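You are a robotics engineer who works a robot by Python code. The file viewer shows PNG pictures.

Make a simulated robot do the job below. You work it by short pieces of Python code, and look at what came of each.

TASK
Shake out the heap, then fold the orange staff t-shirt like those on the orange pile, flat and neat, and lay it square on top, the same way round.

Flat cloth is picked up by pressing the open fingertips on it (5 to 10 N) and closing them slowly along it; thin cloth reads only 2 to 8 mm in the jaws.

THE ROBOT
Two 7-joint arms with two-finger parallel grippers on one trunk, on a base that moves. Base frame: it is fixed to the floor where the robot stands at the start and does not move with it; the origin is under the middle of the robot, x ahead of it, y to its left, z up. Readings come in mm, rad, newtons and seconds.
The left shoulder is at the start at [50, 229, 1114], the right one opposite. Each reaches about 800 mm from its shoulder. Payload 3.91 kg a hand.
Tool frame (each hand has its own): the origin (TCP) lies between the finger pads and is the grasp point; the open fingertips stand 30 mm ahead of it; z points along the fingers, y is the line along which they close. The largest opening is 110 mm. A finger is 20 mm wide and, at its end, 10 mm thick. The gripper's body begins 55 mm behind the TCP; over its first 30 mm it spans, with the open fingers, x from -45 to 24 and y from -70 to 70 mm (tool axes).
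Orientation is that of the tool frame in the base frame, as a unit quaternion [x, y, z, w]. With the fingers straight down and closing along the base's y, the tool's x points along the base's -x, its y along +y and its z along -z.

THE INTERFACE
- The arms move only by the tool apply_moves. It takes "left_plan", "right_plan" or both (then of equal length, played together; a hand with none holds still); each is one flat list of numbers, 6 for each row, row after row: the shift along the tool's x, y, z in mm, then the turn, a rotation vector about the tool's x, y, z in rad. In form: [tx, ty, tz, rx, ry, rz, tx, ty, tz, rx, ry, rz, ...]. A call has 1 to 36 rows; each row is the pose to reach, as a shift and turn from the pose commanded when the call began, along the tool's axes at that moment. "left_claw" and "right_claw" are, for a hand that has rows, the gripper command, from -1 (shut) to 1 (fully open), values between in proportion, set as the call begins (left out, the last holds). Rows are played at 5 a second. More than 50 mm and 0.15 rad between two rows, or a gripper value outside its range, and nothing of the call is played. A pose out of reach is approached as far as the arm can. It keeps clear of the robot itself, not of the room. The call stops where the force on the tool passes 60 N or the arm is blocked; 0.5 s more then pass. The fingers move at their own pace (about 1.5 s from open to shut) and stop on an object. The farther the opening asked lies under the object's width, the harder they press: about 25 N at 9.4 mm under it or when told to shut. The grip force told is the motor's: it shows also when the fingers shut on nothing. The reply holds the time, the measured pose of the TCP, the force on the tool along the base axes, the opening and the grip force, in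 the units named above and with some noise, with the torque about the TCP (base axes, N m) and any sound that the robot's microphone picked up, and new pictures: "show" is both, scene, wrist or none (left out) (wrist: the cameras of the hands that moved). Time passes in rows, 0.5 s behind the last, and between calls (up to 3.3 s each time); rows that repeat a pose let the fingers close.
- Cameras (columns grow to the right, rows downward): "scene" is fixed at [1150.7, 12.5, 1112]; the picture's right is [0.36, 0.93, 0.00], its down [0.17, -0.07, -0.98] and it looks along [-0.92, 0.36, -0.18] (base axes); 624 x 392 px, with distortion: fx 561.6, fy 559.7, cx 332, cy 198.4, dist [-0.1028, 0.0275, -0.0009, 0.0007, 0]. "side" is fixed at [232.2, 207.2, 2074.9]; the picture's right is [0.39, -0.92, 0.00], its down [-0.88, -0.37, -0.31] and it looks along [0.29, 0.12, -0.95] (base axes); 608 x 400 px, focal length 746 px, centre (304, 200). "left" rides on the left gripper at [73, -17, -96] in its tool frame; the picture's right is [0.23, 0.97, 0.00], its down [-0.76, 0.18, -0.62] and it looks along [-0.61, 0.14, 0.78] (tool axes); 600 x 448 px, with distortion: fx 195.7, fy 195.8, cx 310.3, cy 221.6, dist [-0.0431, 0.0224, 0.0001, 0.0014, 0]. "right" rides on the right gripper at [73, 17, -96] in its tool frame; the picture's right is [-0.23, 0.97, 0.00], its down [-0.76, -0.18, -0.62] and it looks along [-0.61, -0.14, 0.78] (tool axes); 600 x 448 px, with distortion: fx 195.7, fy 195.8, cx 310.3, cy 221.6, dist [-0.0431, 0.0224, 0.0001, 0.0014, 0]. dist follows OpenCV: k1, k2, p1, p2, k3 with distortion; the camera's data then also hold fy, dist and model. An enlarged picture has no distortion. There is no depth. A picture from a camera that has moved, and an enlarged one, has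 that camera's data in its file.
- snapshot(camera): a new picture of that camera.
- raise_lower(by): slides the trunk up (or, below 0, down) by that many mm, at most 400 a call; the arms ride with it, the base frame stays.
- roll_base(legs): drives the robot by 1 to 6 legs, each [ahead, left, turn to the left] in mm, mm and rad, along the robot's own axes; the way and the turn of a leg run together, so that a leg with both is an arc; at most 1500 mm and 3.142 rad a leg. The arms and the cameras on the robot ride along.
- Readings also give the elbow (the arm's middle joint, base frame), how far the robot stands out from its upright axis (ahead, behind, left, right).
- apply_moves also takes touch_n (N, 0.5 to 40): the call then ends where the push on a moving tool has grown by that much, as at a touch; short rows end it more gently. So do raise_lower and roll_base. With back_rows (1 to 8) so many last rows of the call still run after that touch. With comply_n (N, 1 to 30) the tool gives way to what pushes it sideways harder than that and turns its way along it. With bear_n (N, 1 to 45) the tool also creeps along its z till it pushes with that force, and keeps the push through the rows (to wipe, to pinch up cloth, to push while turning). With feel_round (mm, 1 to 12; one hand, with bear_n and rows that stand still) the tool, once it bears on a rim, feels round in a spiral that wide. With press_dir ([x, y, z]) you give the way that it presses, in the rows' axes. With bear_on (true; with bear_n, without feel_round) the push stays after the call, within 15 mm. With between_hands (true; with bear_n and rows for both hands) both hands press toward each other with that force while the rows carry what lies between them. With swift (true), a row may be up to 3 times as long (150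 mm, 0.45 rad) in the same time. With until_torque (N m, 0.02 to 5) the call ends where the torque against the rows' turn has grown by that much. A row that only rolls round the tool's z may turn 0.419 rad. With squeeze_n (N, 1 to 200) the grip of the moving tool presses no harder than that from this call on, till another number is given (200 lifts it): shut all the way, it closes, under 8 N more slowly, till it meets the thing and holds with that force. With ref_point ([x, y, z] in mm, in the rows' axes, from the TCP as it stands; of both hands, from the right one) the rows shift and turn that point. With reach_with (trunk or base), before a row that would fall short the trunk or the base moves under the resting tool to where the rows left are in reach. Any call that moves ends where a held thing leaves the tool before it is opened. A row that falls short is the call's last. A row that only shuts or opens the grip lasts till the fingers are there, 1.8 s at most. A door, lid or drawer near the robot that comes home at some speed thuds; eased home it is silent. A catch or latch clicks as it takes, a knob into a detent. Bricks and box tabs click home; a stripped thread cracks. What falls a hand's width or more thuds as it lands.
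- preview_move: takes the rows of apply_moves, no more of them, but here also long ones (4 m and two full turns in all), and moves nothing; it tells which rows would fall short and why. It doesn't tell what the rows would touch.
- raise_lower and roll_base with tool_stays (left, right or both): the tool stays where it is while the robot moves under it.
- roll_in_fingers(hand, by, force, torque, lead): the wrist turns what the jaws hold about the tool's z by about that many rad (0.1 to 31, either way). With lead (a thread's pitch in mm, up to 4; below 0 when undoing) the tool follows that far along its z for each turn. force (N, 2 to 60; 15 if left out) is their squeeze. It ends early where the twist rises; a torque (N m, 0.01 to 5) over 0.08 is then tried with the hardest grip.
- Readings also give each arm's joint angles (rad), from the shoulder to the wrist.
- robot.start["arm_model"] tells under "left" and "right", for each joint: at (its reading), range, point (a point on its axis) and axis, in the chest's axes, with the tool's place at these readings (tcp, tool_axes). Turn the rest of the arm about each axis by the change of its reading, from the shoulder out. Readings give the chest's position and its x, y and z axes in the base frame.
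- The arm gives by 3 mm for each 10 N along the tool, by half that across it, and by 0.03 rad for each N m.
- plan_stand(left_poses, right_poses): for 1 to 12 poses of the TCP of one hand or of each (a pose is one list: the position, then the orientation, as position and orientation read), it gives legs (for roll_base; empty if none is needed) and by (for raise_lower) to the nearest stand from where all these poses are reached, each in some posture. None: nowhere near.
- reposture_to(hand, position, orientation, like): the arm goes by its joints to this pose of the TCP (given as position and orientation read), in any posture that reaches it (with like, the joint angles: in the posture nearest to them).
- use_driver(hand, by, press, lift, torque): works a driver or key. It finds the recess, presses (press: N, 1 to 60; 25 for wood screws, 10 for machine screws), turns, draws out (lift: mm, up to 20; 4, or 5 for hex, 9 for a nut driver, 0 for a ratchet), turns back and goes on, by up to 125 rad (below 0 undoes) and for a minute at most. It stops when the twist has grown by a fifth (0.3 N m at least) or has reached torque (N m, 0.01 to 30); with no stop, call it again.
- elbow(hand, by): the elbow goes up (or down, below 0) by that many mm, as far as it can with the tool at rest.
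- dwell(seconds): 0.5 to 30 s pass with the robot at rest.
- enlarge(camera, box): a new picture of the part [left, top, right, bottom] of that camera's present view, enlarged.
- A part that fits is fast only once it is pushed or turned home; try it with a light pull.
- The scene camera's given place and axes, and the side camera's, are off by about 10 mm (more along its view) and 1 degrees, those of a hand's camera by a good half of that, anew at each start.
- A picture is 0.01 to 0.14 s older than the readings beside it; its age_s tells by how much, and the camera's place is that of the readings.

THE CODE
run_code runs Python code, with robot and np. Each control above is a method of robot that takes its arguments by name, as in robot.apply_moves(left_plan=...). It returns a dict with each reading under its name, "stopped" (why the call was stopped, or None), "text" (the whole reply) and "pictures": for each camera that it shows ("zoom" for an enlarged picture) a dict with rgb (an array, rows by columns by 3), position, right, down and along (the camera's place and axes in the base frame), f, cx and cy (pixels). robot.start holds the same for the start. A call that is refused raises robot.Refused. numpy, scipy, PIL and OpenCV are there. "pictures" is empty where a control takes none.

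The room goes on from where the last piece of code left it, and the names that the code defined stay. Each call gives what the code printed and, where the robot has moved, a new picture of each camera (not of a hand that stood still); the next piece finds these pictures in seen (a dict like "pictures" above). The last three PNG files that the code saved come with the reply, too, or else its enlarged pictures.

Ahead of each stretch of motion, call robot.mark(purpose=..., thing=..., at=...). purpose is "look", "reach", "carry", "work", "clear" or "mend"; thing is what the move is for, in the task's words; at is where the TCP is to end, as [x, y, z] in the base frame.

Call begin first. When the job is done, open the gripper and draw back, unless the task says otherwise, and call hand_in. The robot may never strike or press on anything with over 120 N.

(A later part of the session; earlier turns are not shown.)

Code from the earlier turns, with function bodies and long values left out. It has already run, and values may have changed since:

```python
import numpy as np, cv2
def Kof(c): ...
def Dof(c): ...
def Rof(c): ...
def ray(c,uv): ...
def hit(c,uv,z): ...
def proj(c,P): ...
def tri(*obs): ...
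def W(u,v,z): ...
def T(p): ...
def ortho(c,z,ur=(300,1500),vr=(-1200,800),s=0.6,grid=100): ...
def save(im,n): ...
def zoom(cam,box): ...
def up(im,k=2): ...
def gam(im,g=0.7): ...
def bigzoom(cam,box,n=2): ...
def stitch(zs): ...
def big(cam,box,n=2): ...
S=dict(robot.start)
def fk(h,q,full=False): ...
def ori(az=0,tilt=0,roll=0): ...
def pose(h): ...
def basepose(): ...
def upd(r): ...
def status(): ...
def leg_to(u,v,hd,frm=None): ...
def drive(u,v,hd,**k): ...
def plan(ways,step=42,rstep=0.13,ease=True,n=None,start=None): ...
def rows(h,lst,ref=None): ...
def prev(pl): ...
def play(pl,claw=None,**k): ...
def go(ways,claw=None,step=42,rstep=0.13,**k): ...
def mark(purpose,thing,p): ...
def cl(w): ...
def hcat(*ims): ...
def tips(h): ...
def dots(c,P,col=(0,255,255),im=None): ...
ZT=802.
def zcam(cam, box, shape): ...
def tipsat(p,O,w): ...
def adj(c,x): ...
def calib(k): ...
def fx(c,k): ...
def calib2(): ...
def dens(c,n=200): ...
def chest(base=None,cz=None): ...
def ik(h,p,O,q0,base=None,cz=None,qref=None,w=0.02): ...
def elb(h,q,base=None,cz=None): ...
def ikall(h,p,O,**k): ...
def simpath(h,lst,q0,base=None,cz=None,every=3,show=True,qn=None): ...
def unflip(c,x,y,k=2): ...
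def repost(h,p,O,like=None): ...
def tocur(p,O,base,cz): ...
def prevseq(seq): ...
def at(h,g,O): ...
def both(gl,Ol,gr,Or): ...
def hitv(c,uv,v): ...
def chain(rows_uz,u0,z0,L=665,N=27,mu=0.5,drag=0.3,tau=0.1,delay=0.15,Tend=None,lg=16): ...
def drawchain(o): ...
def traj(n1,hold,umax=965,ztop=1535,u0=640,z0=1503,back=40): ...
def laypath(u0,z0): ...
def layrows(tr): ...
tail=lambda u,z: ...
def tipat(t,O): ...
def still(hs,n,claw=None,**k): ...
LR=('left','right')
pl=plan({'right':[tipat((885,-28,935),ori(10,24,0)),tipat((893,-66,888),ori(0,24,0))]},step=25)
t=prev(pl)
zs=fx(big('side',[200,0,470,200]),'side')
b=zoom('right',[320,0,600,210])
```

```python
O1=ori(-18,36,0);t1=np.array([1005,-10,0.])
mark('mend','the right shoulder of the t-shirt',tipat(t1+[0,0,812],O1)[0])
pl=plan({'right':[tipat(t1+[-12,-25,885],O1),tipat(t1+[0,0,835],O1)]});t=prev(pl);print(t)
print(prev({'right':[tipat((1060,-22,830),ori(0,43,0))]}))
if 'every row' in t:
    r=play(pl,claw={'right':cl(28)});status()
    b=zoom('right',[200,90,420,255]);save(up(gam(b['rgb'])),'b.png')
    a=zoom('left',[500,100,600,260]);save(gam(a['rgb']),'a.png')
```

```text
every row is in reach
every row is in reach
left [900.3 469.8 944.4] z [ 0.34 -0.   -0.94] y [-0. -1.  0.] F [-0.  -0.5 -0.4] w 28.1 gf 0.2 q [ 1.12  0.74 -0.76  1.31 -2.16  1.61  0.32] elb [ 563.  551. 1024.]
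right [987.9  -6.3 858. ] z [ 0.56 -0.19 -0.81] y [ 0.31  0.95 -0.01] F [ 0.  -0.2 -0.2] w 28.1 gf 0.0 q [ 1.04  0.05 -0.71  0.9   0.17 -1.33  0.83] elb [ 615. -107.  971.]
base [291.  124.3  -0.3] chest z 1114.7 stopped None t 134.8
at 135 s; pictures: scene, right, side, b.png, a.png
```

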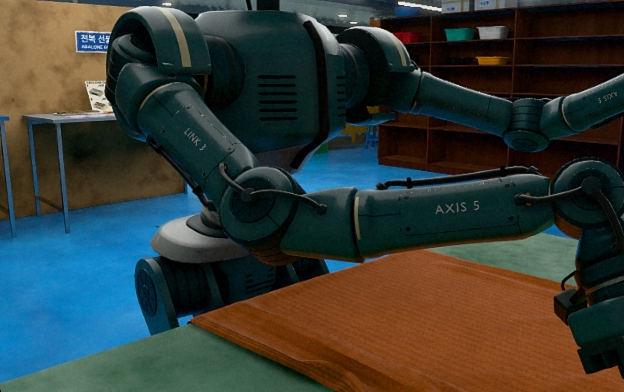

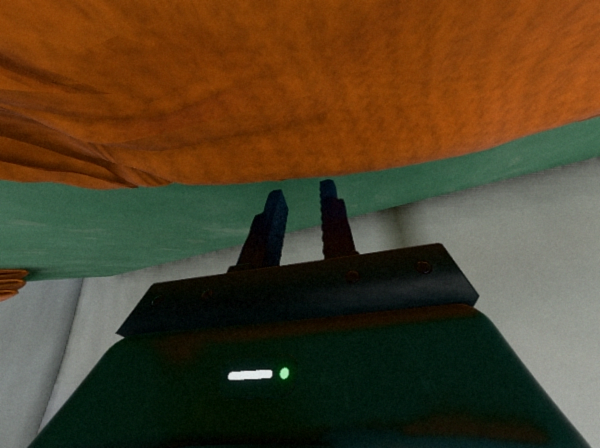

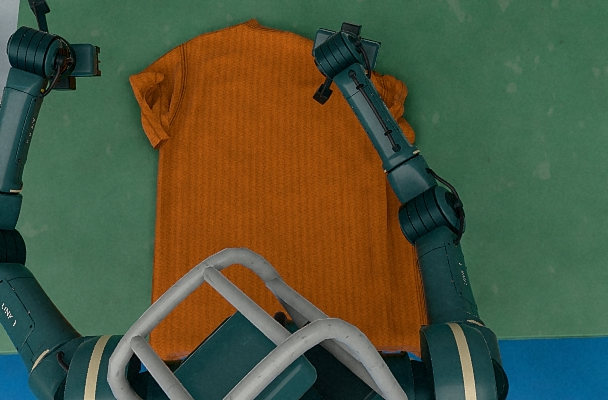

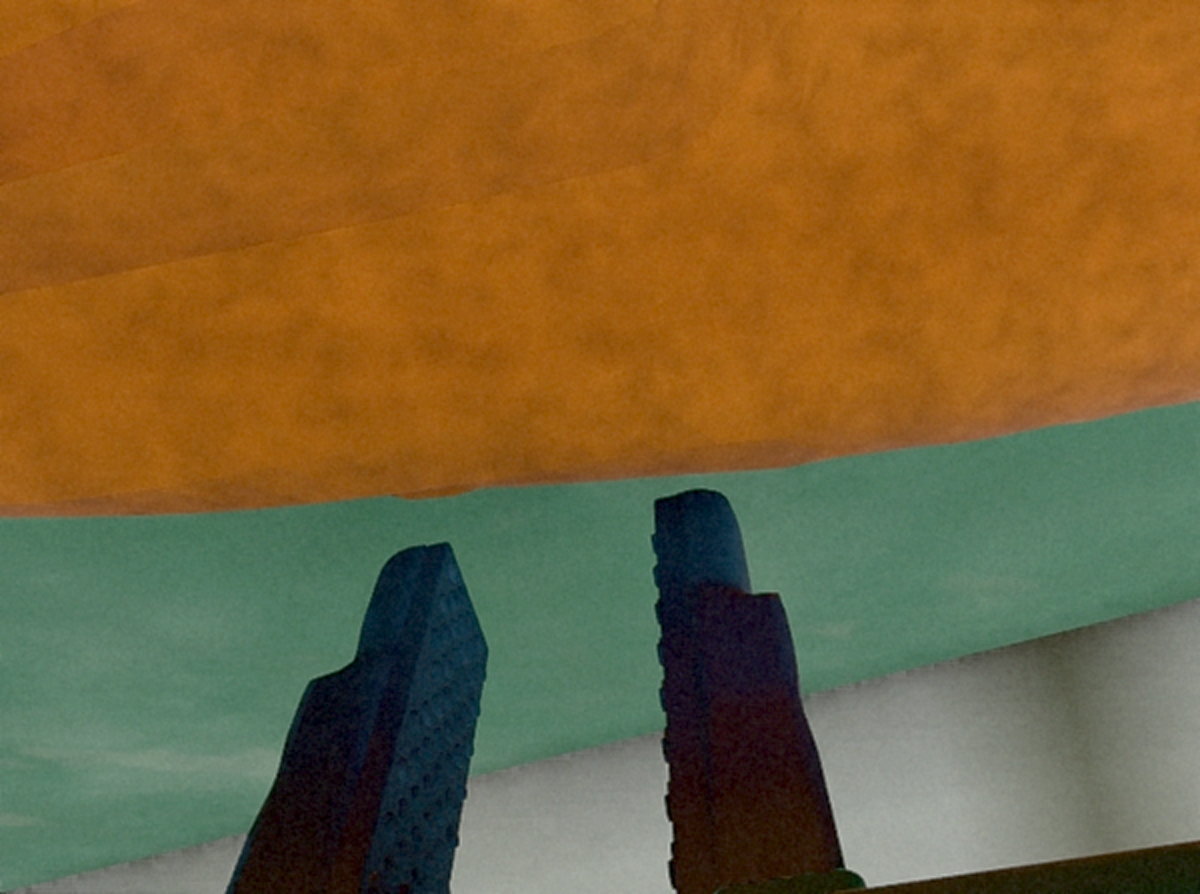

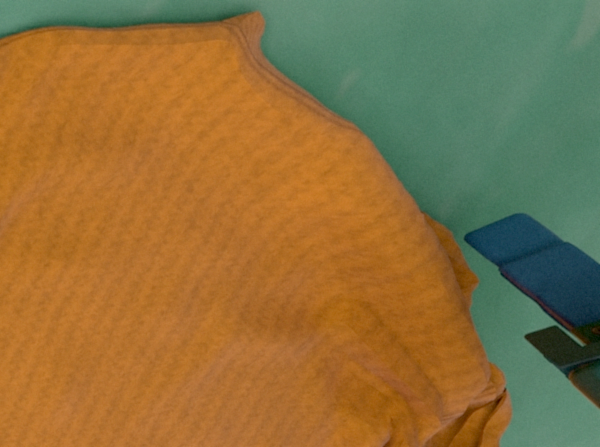

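```python
t1=np.array([1001,-8,0.])
r=play(plan({'right':[tipat(t1+[0,0,805],O1)]},step=5,ease=False),touch_n=2.5)
a0=zoom('left',[520,130,600,230])
r=still(['right'],4,claw=-1,bear_n=4);status()
a=zoom('left',[520,130,600,230]);save(hcat(gam(a0['rgb']),gam(a['rgb'])),'a.png')
```

```text
STOP stopped in row 6 (right hand): the force on the tool changed by as much as was asked; the commanded pose now lies on the row's line, as far along as the tool got
left [899.9 469.8 944.8] z [ 0.34 -0.   -0.94] y [-0. -1.  0.] F [-0.2 -0.6 -0.4] w 28.1 gf 0.2 q [ 1.12  0.74 -0.76  1.31 -2.16  1.61  0.32] elb [ 563.  551. 1024.]
right [987.3  -3.5 835. ] z [ 0.56 -0.18 -0.81] y [0.31 0.95 0.  ] F [-0.7 -0.2  4.8] w 2.4 gf 24.7 q [ 1.02  0.03 -0.71  0.85  0.15 -1.27  0.85] elb [ 612. -101.  965.]
base [291.  124.3  -0.3] chest z 1114.7 stopped None t 140.5
at 141 s; pictures: scene, right, side, a.png
```

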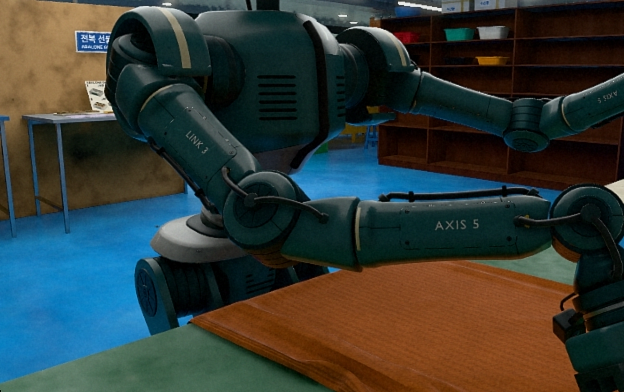

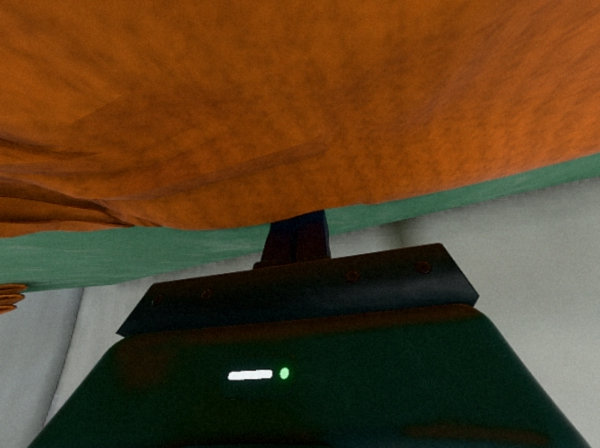

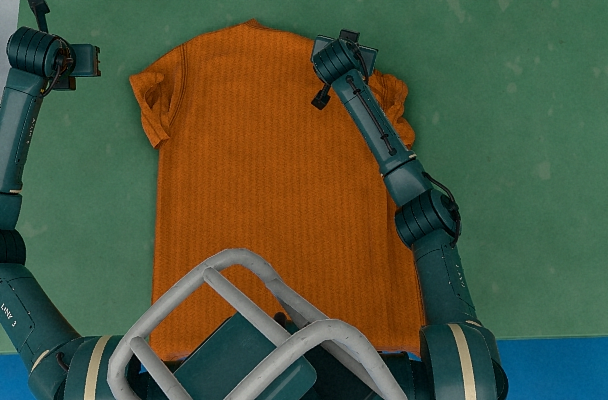

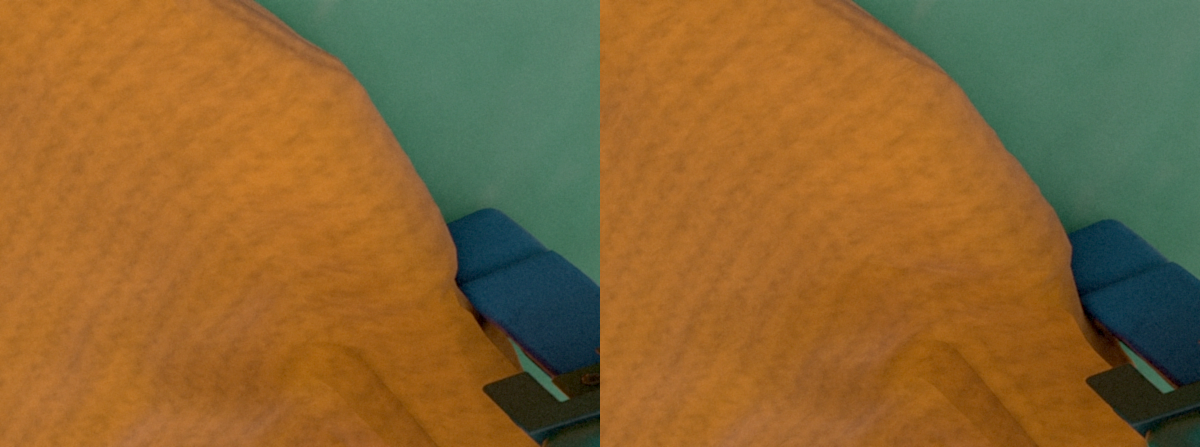

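```python
pl=plan({'right':[tipat((1015,-11,830),ori(-14,37,0)),tipat((1058,-22,832),ori(-3,42,0))]},step=14);t=prev(pl);print(t)
if 'every row' in t:
    r=play(pl);status()
    zs=fx(big('side',[200,0,470,200]),'side');save(gam(zs['rgb']),'a.png')
    a=zoom('left',[440,60,600,300]);b=zoom('right',[60,0,560,260]);save(hcat(gam(a['rgb']),gam(b['rgb'])),'b.png')
```

```text
every row is in reach
left [900.3 469.8 944.5] z [ 0.34 -0.   -0.94] y [-0. -1.  0.] F [ 0.  -0.4 -0.4] w 28.1 gf 0.1 q [ 1.12  0.74 -0.76  1.31 -2.16  1.61  0.32] elb [ 563.  551. 1024.]
right [1037.4  -21.4  851.8] z [ 0.67 -0.04 -0.74] y [0.06 1.   0.  ] F [-0.1 -0.2 -0.5] w 2.4 gf 24.8 q [ 1.1   0.05 -0.68  0.66  0.29 -0.97  0.5 ] elb [ 624. -108.  989.]
base [291.  124.3  -0.3] chest z 1114.7 stopped None t 142.3
at 144 s; pictures: scene, right, side, a.png, b.png
```

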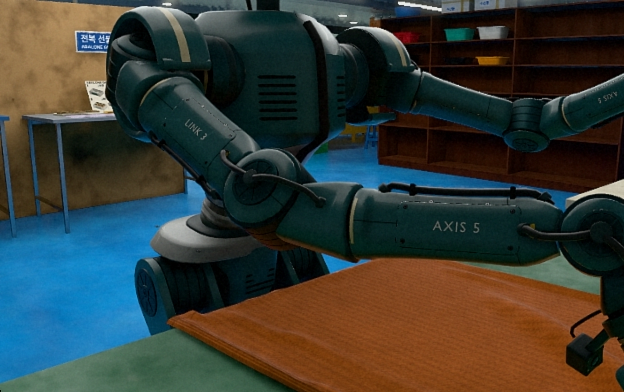

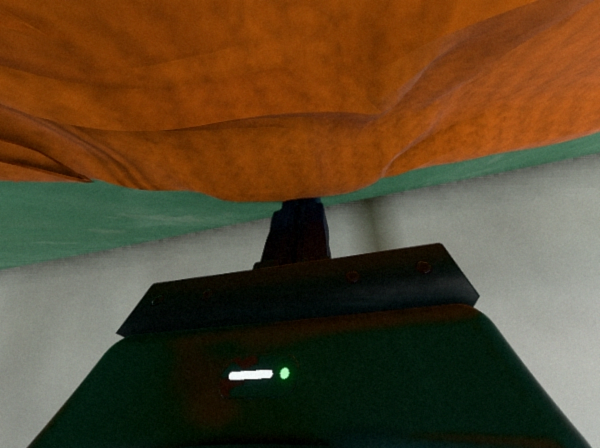

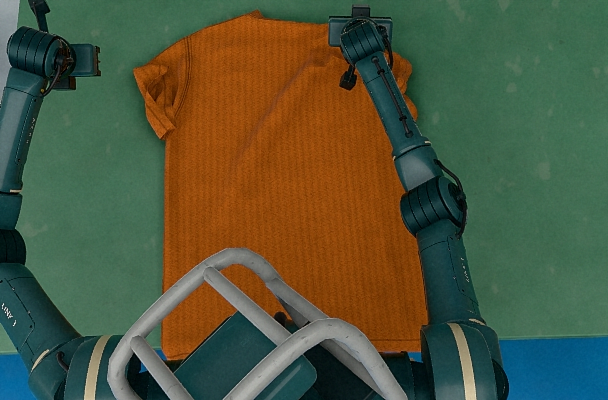

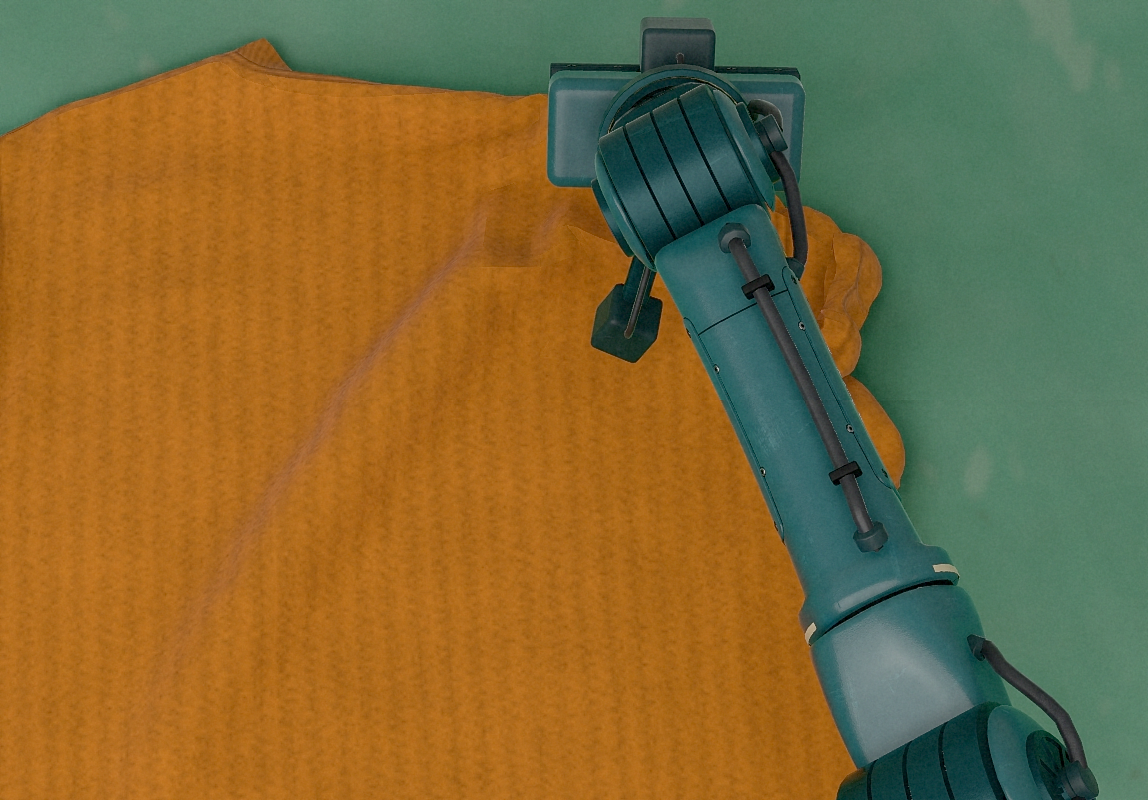

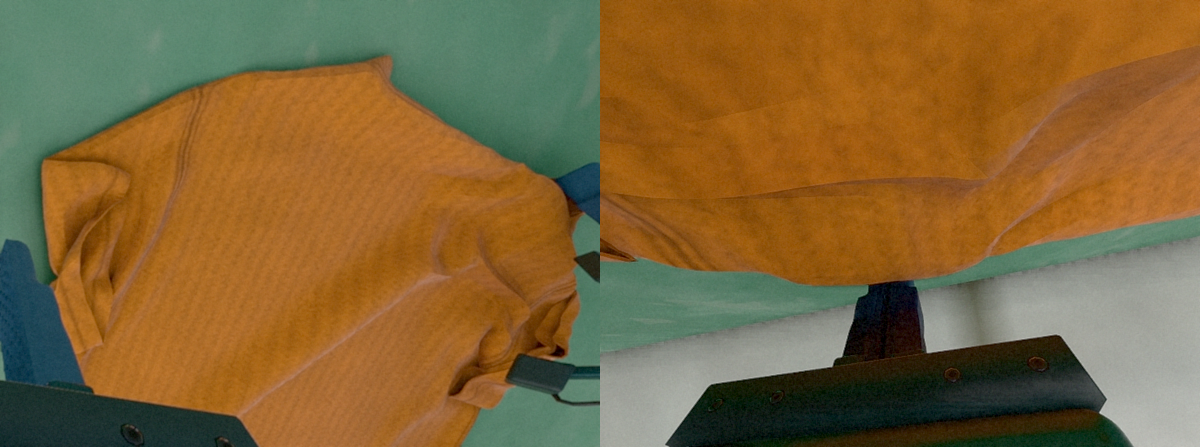

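```python
mark('mend','the t-shirt: shake it out again by the hem',(420,-105,800))
r=still(['right'],2,claw=cl(36))
pl=plan({'right':[tipat((1045,-24,872),ori(-3,42,0)),((900,-150,945),ori(0,45,20))],'left':[((895,460,945),ori(0,24,175)),((880,400,945),ori(0,45,160))]});print(prev(pl))
r=play(pl,claw={'left':cl(36),'right':cl(36)})
r=drive(-40,112,0);status()
sd=fx(big('side',[90,0,470,400],2),'side');save(ortho(sd,ZT+4,ur=(380,1130),vr=(-220,480),s=1.3,grid=50),'b.png')
```

```text
every row is in reach
left [547.8 386.1 945.1] z [ 0.71 -0.   -0.71] y [ 0.24 -0.94  0.24] F [-0.4 -0.7 -0.6] w 36.2 gf 0.1 q [ 0.83  0.79 -0.67  1.81 -2.5   1.34  1.  ] elb [187. 553. 973.]
right [ 566.8 -164.5  943.8] z [ 0.71  0.   -0.71] y [0.24 0.94 0.24] F [ 0.2 -0.3 -0.3] w 36.2 gf 0.0 q [ 0.71  0.54 -0.38  1.71  0.48 -1.44  0.74] elb [ 197. -270.  923.]
base [-40.4 114.2  -0.3] chest z 1115.0 stopped None t 148.9
at 149 s; pictures: scene, right, left, side, b.png
```

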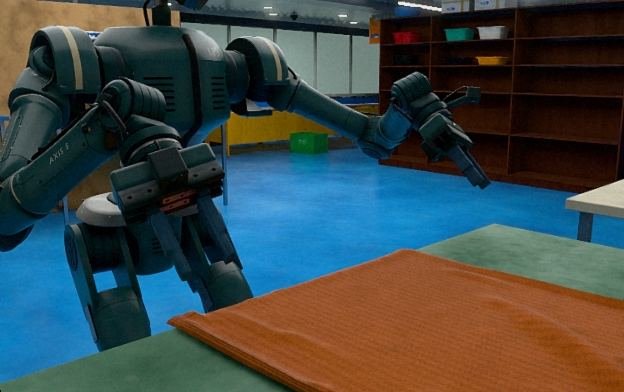

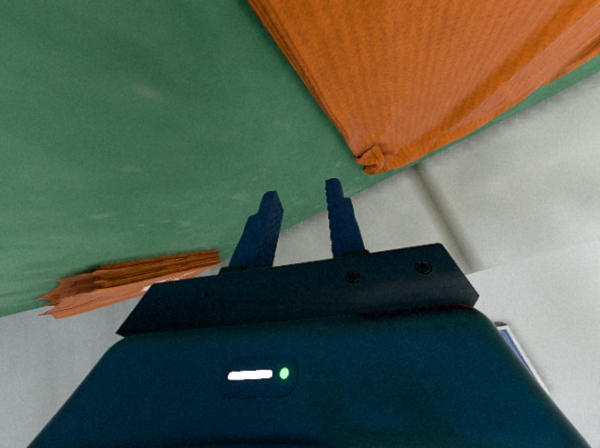

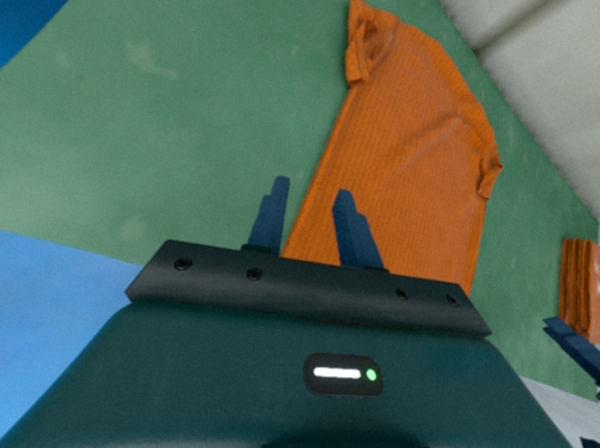

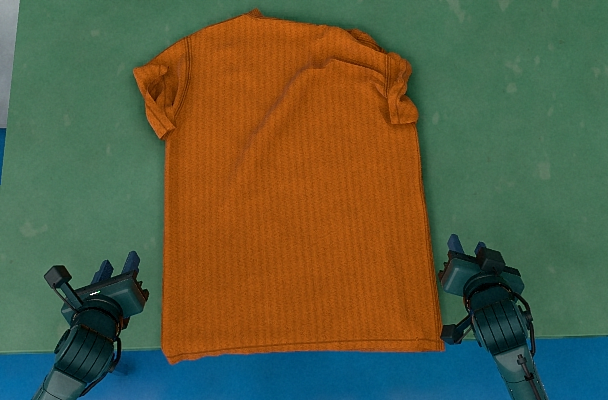

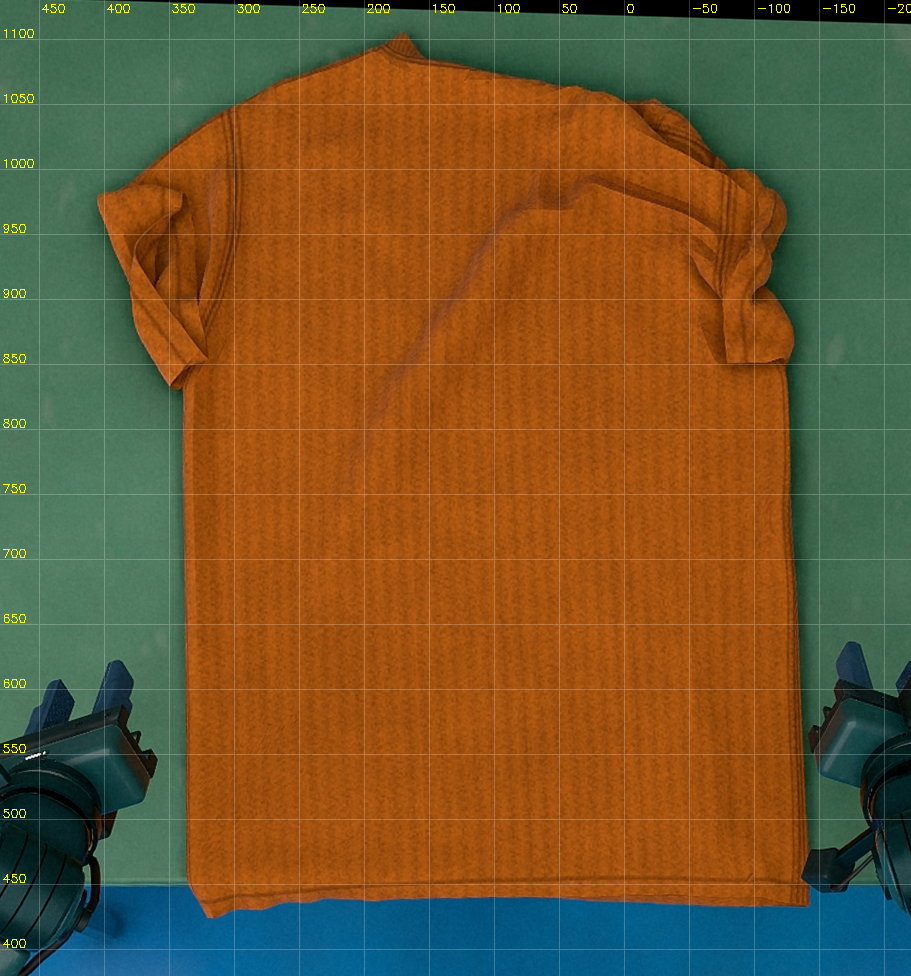

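```python
OLh=ori(0,90,90);ORh=ori(0,90,-90)
w={'left':[((430,350,905),ori(0,68,120)),((365,322,830),ori(0,86,94)),((375,318,800),OLh)],
   'right':[((435,-150,905),ori(0,68,-40)),((365,-130,835),ori(0,86,-83)),((375,-126,805),ORh)]}
pl=plan(w);t=prev(pl);print(len(pl['left']),t)
for h in LR: simpath(h,pl[h],S[h+'_joint angles'],every=5)
```

```text
17 left hand would fall short: row 7, 8, 9, 10, 11, 12, 13, 14, 15, 16, 17 (row 7: joint 5 at its end (1 is at the shoulder); short by 14.0 mm and 0.087 rad; another posture of the arm reaches the last pose; with reach_with the robot looks for a place from which the rows are in reach)
    [540. 384. 945.] [ 0.8   0.82 -0.67  1.86 -2.51  1.32  1.08] 0.0 0.0 [181. 560. 973.]
    [469. 363. 925.] [ 0.53  1.   -0.7   2.21 -2.85  1.13  1.81] 0.5 0.01 [115. 597. 969.]
    [405. 342. 890.] [-0.2  -0.39  0.22  2.34 -2.85  0.88  0.59] 1.9 0.02 [-29. 229. 829.]
    [369. 320. 815.] [-0.51 -0.13  0.    2.1  -2.34  0.08  0.62] 0.0 0.0 [-121.  303.  836.]
    [375. 318. 800.] [-0.48 -0.03 -0.06  2.01 -2.26 -0.06  0.64] 0.0 0.0 [-114.  333.  830.]
    [ 558. -164.  943.] [ 0.68  0.57 -0.39  1.77  0.47 -1.43  0.72] 0.0 0.0 [ 189. -278.  922.]
    [ 478. -157.  924.] [ 0.41  0.87 -0.52  2.17  0.23 -1.21  0.54] 0.0 0.0 [ 106. -345.  930.]
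    [ 408. -145.  891.] [ 0.11  1.04 -0.66  2.33 -0.37 -1.02  0.42] 0.0 0.0 [  41. -377.  951.]
    [ 369. -128.  820.] [-0.04  0.95 -0.88  2.11 -1.18 -0.99  0.35] 0.0 0.0 [  12. -359.  922.]
    [ 375. -126.  805.] [-0.02  0.91 -0.91  2.03 -1.27 -0.99  0.37] 0.0 0.0 [  15. -350.  912.]
at 149 s; pictures: scene, side
```

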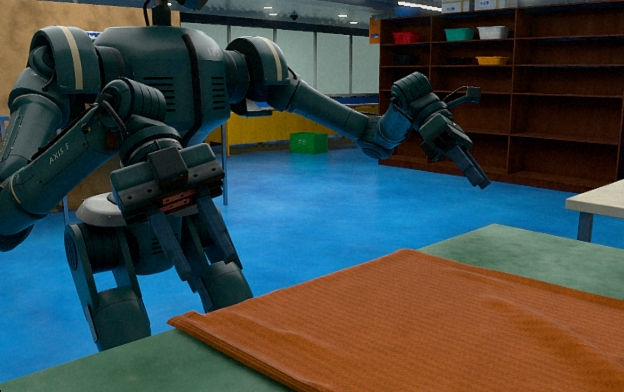

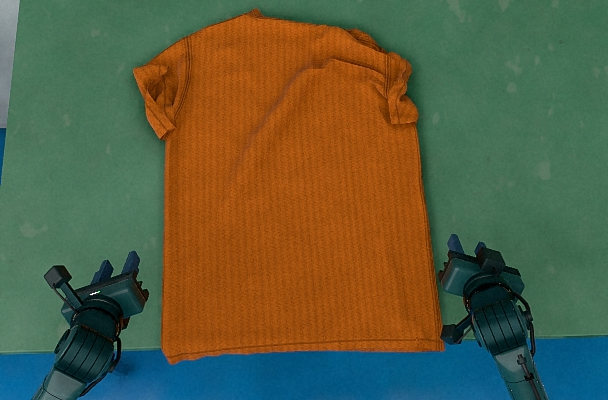

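```python
def jpath(h,qg):
    c,Rc=chest();q0=np.array(S[h+'_joint angles']);out=[]
    for t in np.linspace(0,1,9):
        p,O=fk(h,q0+(qg-q0)*t);out.append((c+Rc@(p+30*O[:,2])).round().astype(int).tolist())
    return out
for pg,Og in[((375,322,850),ori(0,88,90)),((400,330,900),ori(0,85,90))]:
    for qq in([0.0,0.8,-0.85,2.05,-1.2,-0.9,0.37],[-0.2,0.5,-0.5,2.05,-1.2,-0.6,0.1]):
        qg,e,a_=ik('left',pg,Og,qq);print(qg.round(2),round(e,1),jpath('left',qg))
```

```text
[-0.02  0.87 -0.86  2.2  -1.08 -1.02  0.09] 0.0 [[571, 386, 924], [551, 305, 897], [519, 238, 891], [485, 194, 903], [460, 177, 923], [447, 188, 936], [441, 222, 931], [432, 269, 900], [405, 322, 849]]
[-0.29  0.61 -0.49  2.2  -1.11 -0.72 -0.11] 0.0 [[571, 386, 924], [548, 302, 891], [514, 234, 884], [481, 189, 896], [458, 174, 917], [446, 186, 931], [440, 221, 928], [431, 270, 900], [405, 322, 849]]
[ 0.14  0.95 -0.84  2.31 -0.76 -1.06 -0.07] 0.0 [[571, 386, 924], [550, 300, 911], [515, 230, 921], [480, 187, 949], [458, 177, 982], [451, 194, 1002], [454, 233, 996], [452, 281, 959], [430, 330, 897]]
[-0.1   0.75 -0.53  2.31 -0.74 -0.88 -0.31] 0.0 [[571, 386, 924], [547, 296, 907], [511, 225, 917], [478, 184, 948], [457, 176, 983], [451, 197, 1005], [454, 239, 999], [451, 287, 962], [430, 330, 897]]
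at 149 s; pictures: none, as the robot has not moved
```

```python
mark('reach','the hem corners of the t-shirt',(416,318,800))
pg,Og=(375,322,850),ori(0,88,90)
qg,e,a_=ik('left',pg,Og,[0.0,0.8,-0.85,2.05,-1.2,-0.9,0.37])
try:
    r=repost('left',pg,Og,qg)
    w={'left':[((376,321,835),Og),((377,319,815),OLh),((378,318,798),OLh)],
       'right':[((435,-150,905),ori(0,68,-40)),((368,-130,835),ori(0,86,-83)),((378,-126,805),ORh)]}
    pl=plan(w);t=prev(pl);print(t)
    if 'every row' in t:
        r=play(pl,claw={'left':cl(46),'right':cl(36)});status()
        a=zoom('left',[220,90,420,265]);b=zoom('right',[200,90,400,265]);save(hcat(gam(a['rgb']),gam(b['rgb'])),'a.png')
        c_=zoom('scene',[110,270,250,358]);d=zoom('scene',[350,205,460,275]);save(hcat(gam(c_['rgb'],0.6),gam(d['rgb'],0.6)),'b.png')
except robot.Refused as ex: print('refused',ex)
```

```text
every row is in reach
left [377.8 317.4 798. ] z [ 1. -0. -0.] y [0. 0. 1.] F [-0.4 -0.9 -0.8] w 46.2 gf 0.0 q [-0.    0.79 -0.93  1.99 -1.27 -1.    0.28] elb [ 21. 552. 887.]
right [ 377.9 -126.2  804.7] z [1.   0.   0.01] y [ 0.01 -0.   -1.  ] F [ 0.2 -0.2 -0.7] w 36.2 gf 0.1 q [-0.05  0.88 -0.86  2.01 -1.28 -0.95  0.36] elb [   8. -345.  905.]
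base [-40.9 114.2  -0.3] chest z 1115.4 stopped None t 156.3
at 156 s; pictures: scene, right, left, side, a.png, b.png
```

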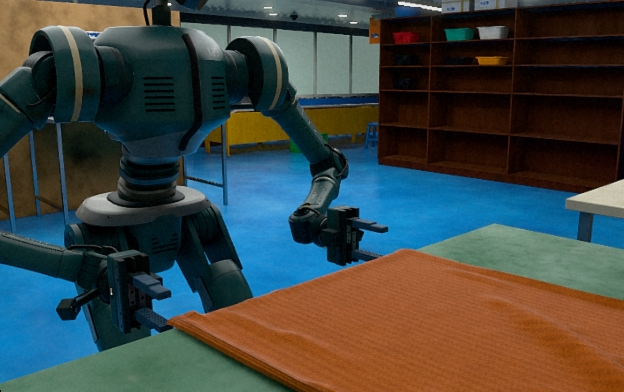

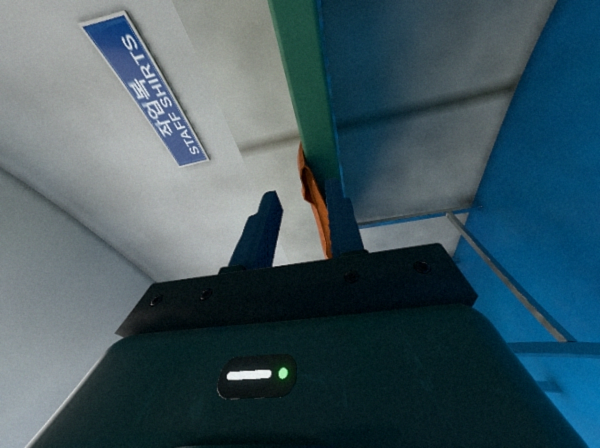

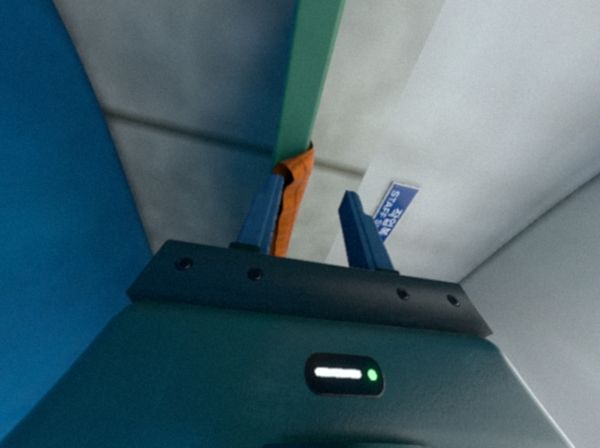

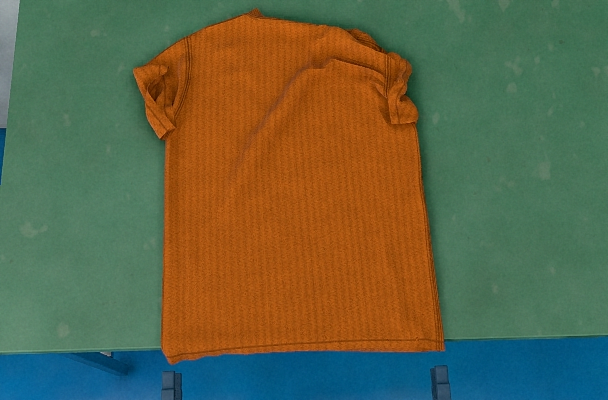

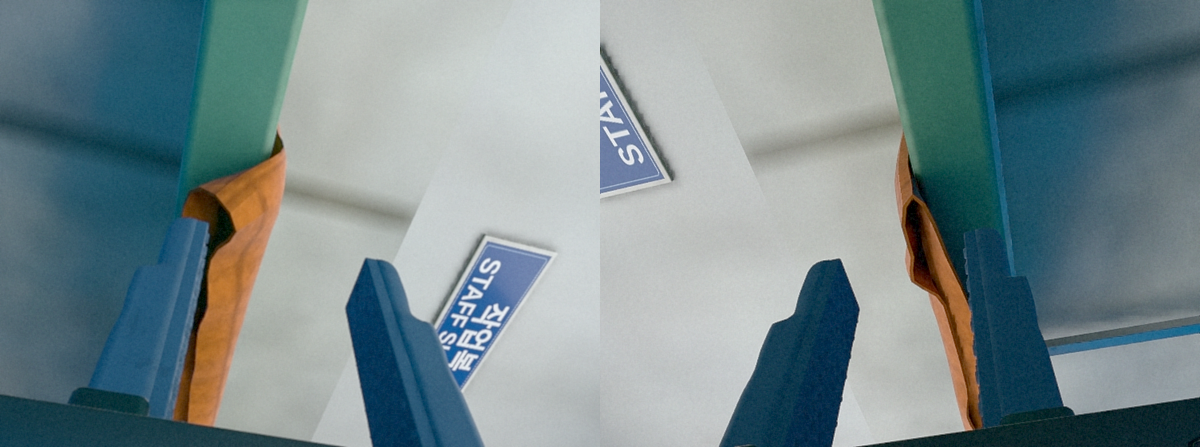

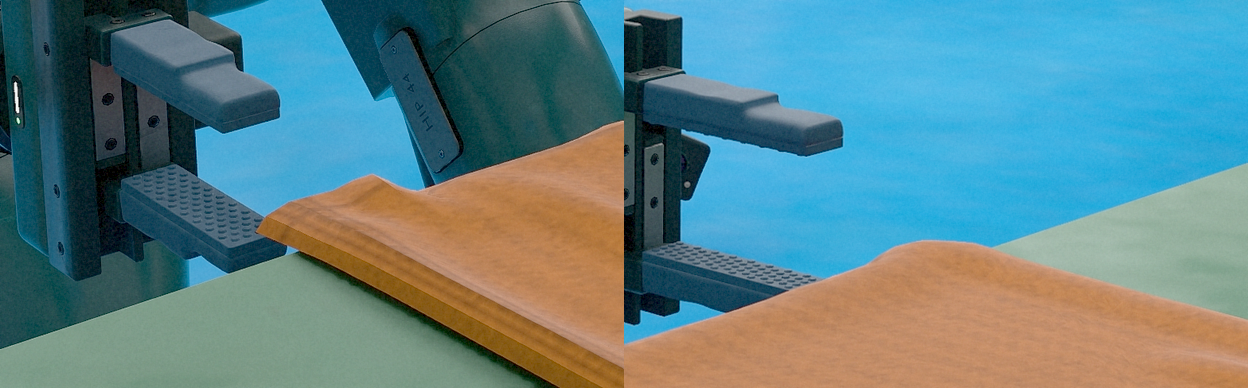

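```python
r=go({'left':[((385,319,787),OLh),((405,319,787),OLh)],'right':[((392,-126,804),ORh),((408,-126,804),ORh)]},step=15)
r=play(plan({'left':[((415,319,789),OLh)],'right':[((419,-126,804),ORh)]},step=4,ease=False),touch_n=2.5);status()
a=zoom('left',[220,120,420,265]);b=zoom('right',[200,120,400,265]);save(hcat(gam(a['rgb']),gam(b['rgb'])),'a.png')
c_=zoom('side',[135,325,225,385]);d=zoom('side',[395,315,485,375]);save(hcat(gam(c_['rgb']),gam(d['rgb'])),'b.png')
```

```text
left [414.3 319.3 789. ] z [1. 0. 0.] y [-0.    0.01  1.  ] F [-0.6 -0.7 -0.9] w 46.2 gf 0.1 q [ 0.08  0.74 -0.91  1.88 -1.25 -0.93  0.31] elb [ 39. 539. 877.]
right [ 419.6 -126.   804. ] z [1. 0. 0.] y [ 0. -0. -1.] F [ 0.1 -0.2 -0.6] w 36.2 gf 0.1 q [ 0.05  0.82 -0.83  1.92 -1.22 -0.86  0.33] elb [  29. -333.  894.]
base [-40.9 114.2  -0.3] chest z 1115.3 stopped None t 158.6
at 159 s; pictures: scene, right, left, side, a.png, b.png
```

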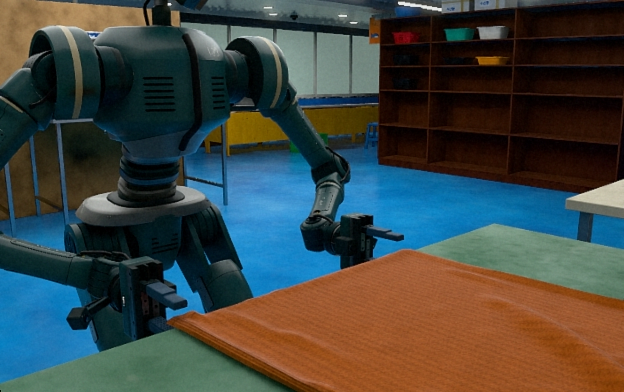

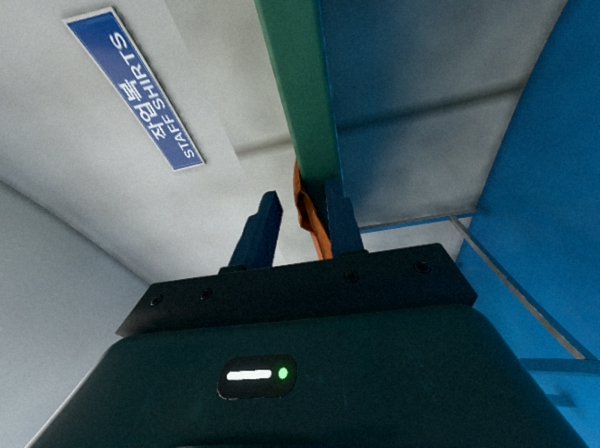

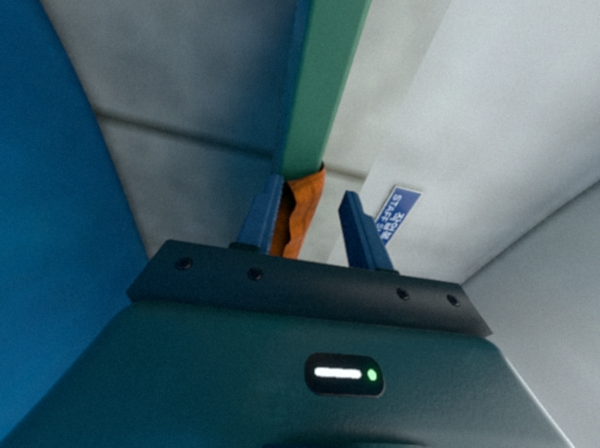

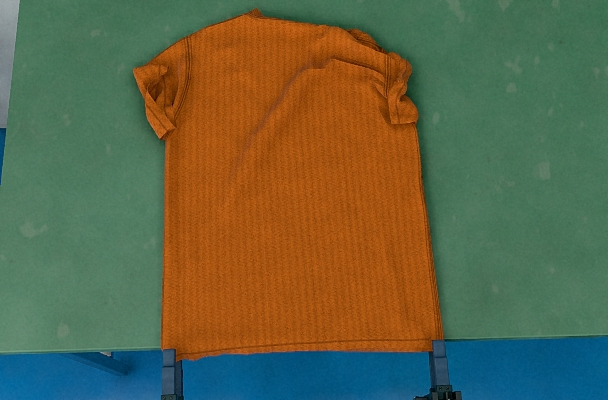

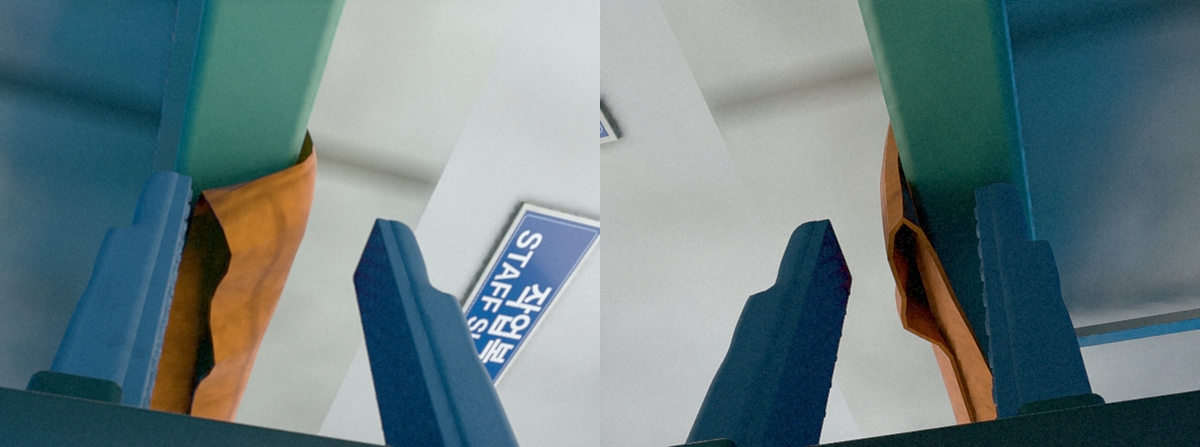

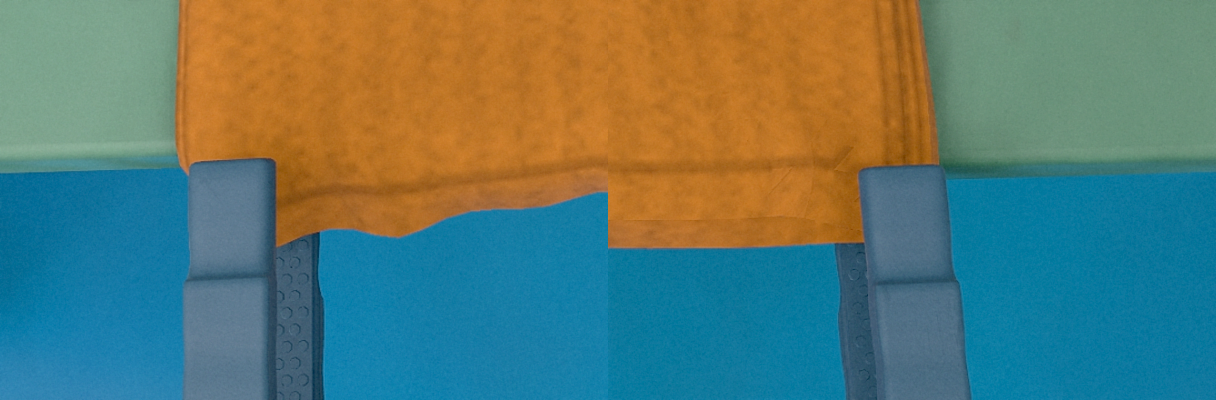

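```python
r=play({'left':[((414,320,792),OLh),((414,320,796),OLh),((414,320,798),OLh),((414,320,798),OLh)],'right':[((419,-126,804),ORh)]*4},claw={'left':-1,'right':-1});status()
VC=110.
w={'left':[((430,322,900),OLh),((560,328,1130),ori(0,92,90)),((650,333,1345),ori(0,95,90))],'right':[((433,-124,905),ORh),((562,-118,1137),ori(0,92,-90)),((650,-113,1352),ori(0,95,-90))]}
pl=plan(w);print(prev(pl))
for h in LR: simpath(h,pl[h],S[h+'_joint angles'],every=4)
a=zoom('left',[220,120,420,265]);b=zoom('right',[200,120,400,265]);save(hcat(gam(a['rgb']),gam(b['rgb'])),'a.png')
```

```text
left [414.3 320.  797.7] z [ 1.    0.   -0.01] y [ 0.01 -0.    1.  ] F [-0.4 -0.7 -1.1] w 3.0 gf 25.5 q [ 0.08  0.76 -0.9   1.92 -1.21 -0.93  0.26] elb [ 39. 542. 880.]
right [ 418.6 -125.3  804. ] z [ 1.  0. -0.] y [-0. -0. -1.] F [ 0.3 -0.  -0.5] w 2.7 gf 24.5 q [ 0.05  0.82 -0.83  1.92 -1.22 -0.87  0.32] elb [  30. -332.  893.]
base [-40.9 114.2  -0.3] chest z 1115.3 stopped None t 159.5
every row is in reach
    [416. 320. 818.] [ 0.08  0.78 -0.89  1.98 -1.15 -0.94  0.2 ] 0.0 0.0 [ 43. 549. 885.]
    [459. 324. 971.] [ 0.38  0.87 -0.79  2.25 -0.58 -1.04 -0.22] 0.0 0.0 [102. 570. 924.]
    [ 547.  327. 1105.] [ 0.85  0.77 -0.74  2.06 -0.1  -1.06 -0.51] 0.0 0.0 [196. 548. 973.]
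    [ 614.  331. 1251.] [ 1.28  0.61 -0.74  1.7   0.19 -1.04 -0.76] 0.0 0.0 [ 266.  508. 1054.]
    [ 650.  333. 1345.] [ 1.54  0.48 -0.75  1.37  0.31 -0.97 -0.92] 0.0 0.0 [ 293.  472. 1121.]
    [ 420. -125.  824.] [ 0.05  0.85 -0.82  1.99 -1.15 -0.88  0.26] 0.0 0.0 [  32. -338.  900.]
    [ 462. -122.  977.] [ 0.37  0.95 -0.75  2.25 -0.54 -0.98 -0.17] 0.0 0.0 [  90. -360.  942.]
    [ 549. -119. 1112.] [ 0.87  0.82 -0.74  2.05 -0.05 -1.01 -0.5 ] 0.0 0.0 [ 187. -333.  984.]
    [ 615. -115. 1258.] [ 1.31  0.63 -0.76  1.68  0.23 -1.01 -0.76] 0.0 0.0 [ 261. -288. 1063.]
    [ 650. -113. 1352.] [ 1.57  0.48 -0.77  1.34  0.34 -0.95 -0.92] 0.0 0.0 [ 288. -248. 1130.]
at 160 s; pictures: scene, right, left, side, a.png
```

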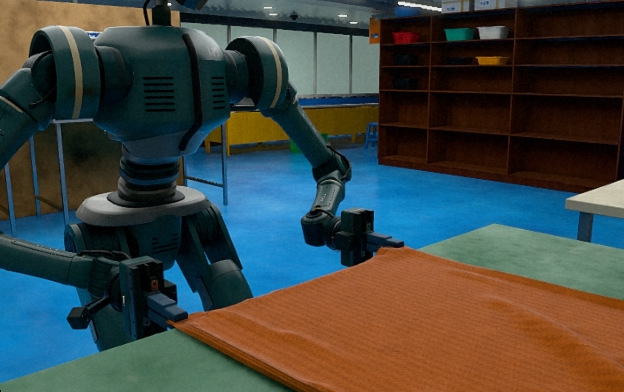

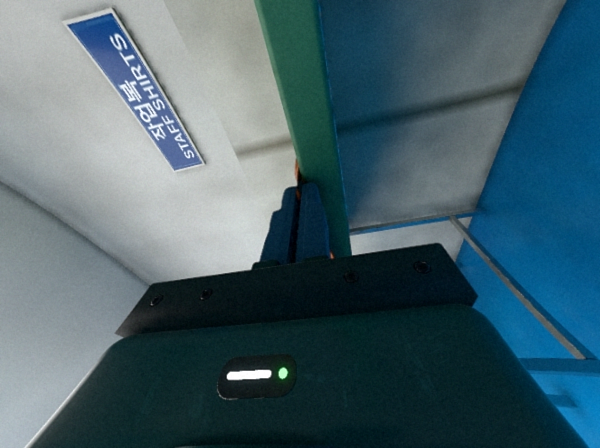

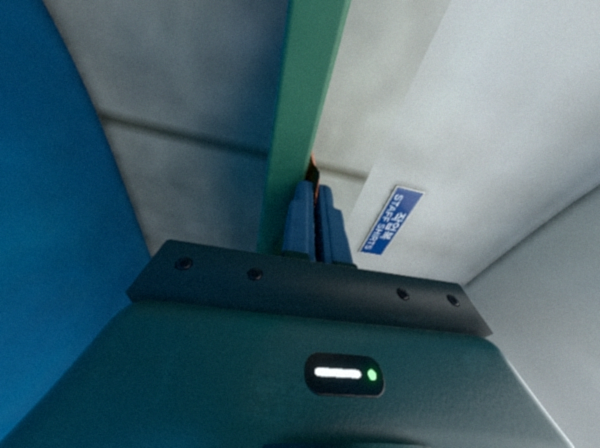

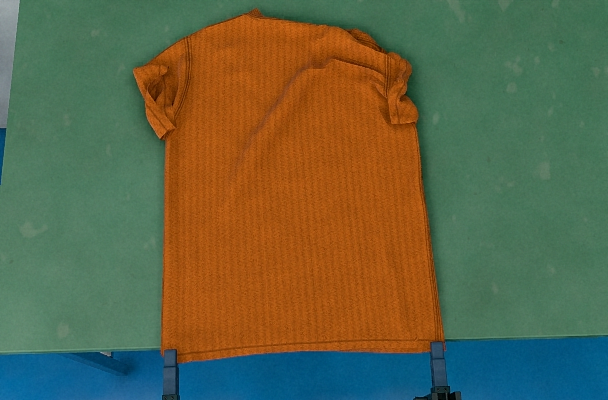

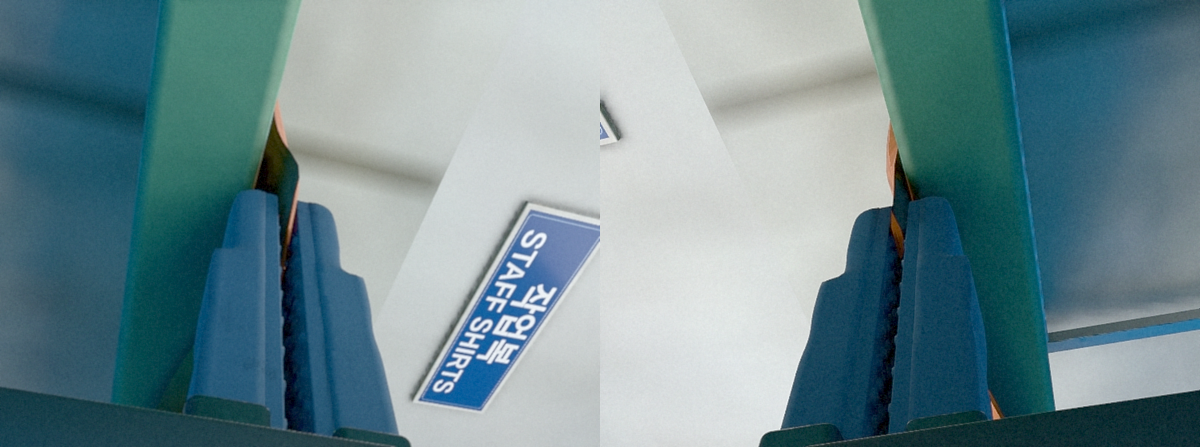

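```python
mark('work','shake out the t-shirt',(650,333,1530))
w={'left':[((411,321,840),OLh),((445,323,940),OLh),((560,328,1140),ori(0,92,90)),((650,333,1365),ori(0,95,90))],'right':[((415,-125,846),ORh),((448,-123,946),ORh),((562,-118,1147),ori(0,92,-90)),((650,-113,1372),ori(0,95,-90))]}
r=go(w)
r=upd(robot.raise_lower(by=165))
pL,OL=pose('left');pR,OR=pose('right')
seq=[(10,40),(35,-35),(-25,45),(30,-35),(-10,30),(0,0),(0,0)]
r=play({'left':[(pL+np.array([du,0,dz]),OL) for du,dz in seq],'right':[(pR+np.array([du,0,dz]),OR) for du,dz in seq]},swift=True);status()
```

```text
left [ 645.1  333.8 1532.7] z [1.   0.01 0.09] y [-0.09  0.    1.  ] F [-0.3 -1.  -1.8] w 3.2 gf 25.3 q [ 1.59  0.45 -0.73  1.32  0.33 -0.99 -0.96] elb [ 293.  465. 1299.]
right [ 650.7 -115.4 1536.8] z [ 1.   -0.    0.09] y [ 0.09  0.   -1.  ] F [ 0.5 -0.1 -0.9] w 2.7 gf 24.9 q [ 1.62  0.45 -0.75  1.27  0.37 -0.96 -0.97] elb [ 290. -240. 1308.]
base [-40.9 114.2  -0.3] chest z 1279.4 stopped None t 169.4
at 170 s; pictures: scene, right, left, side
```

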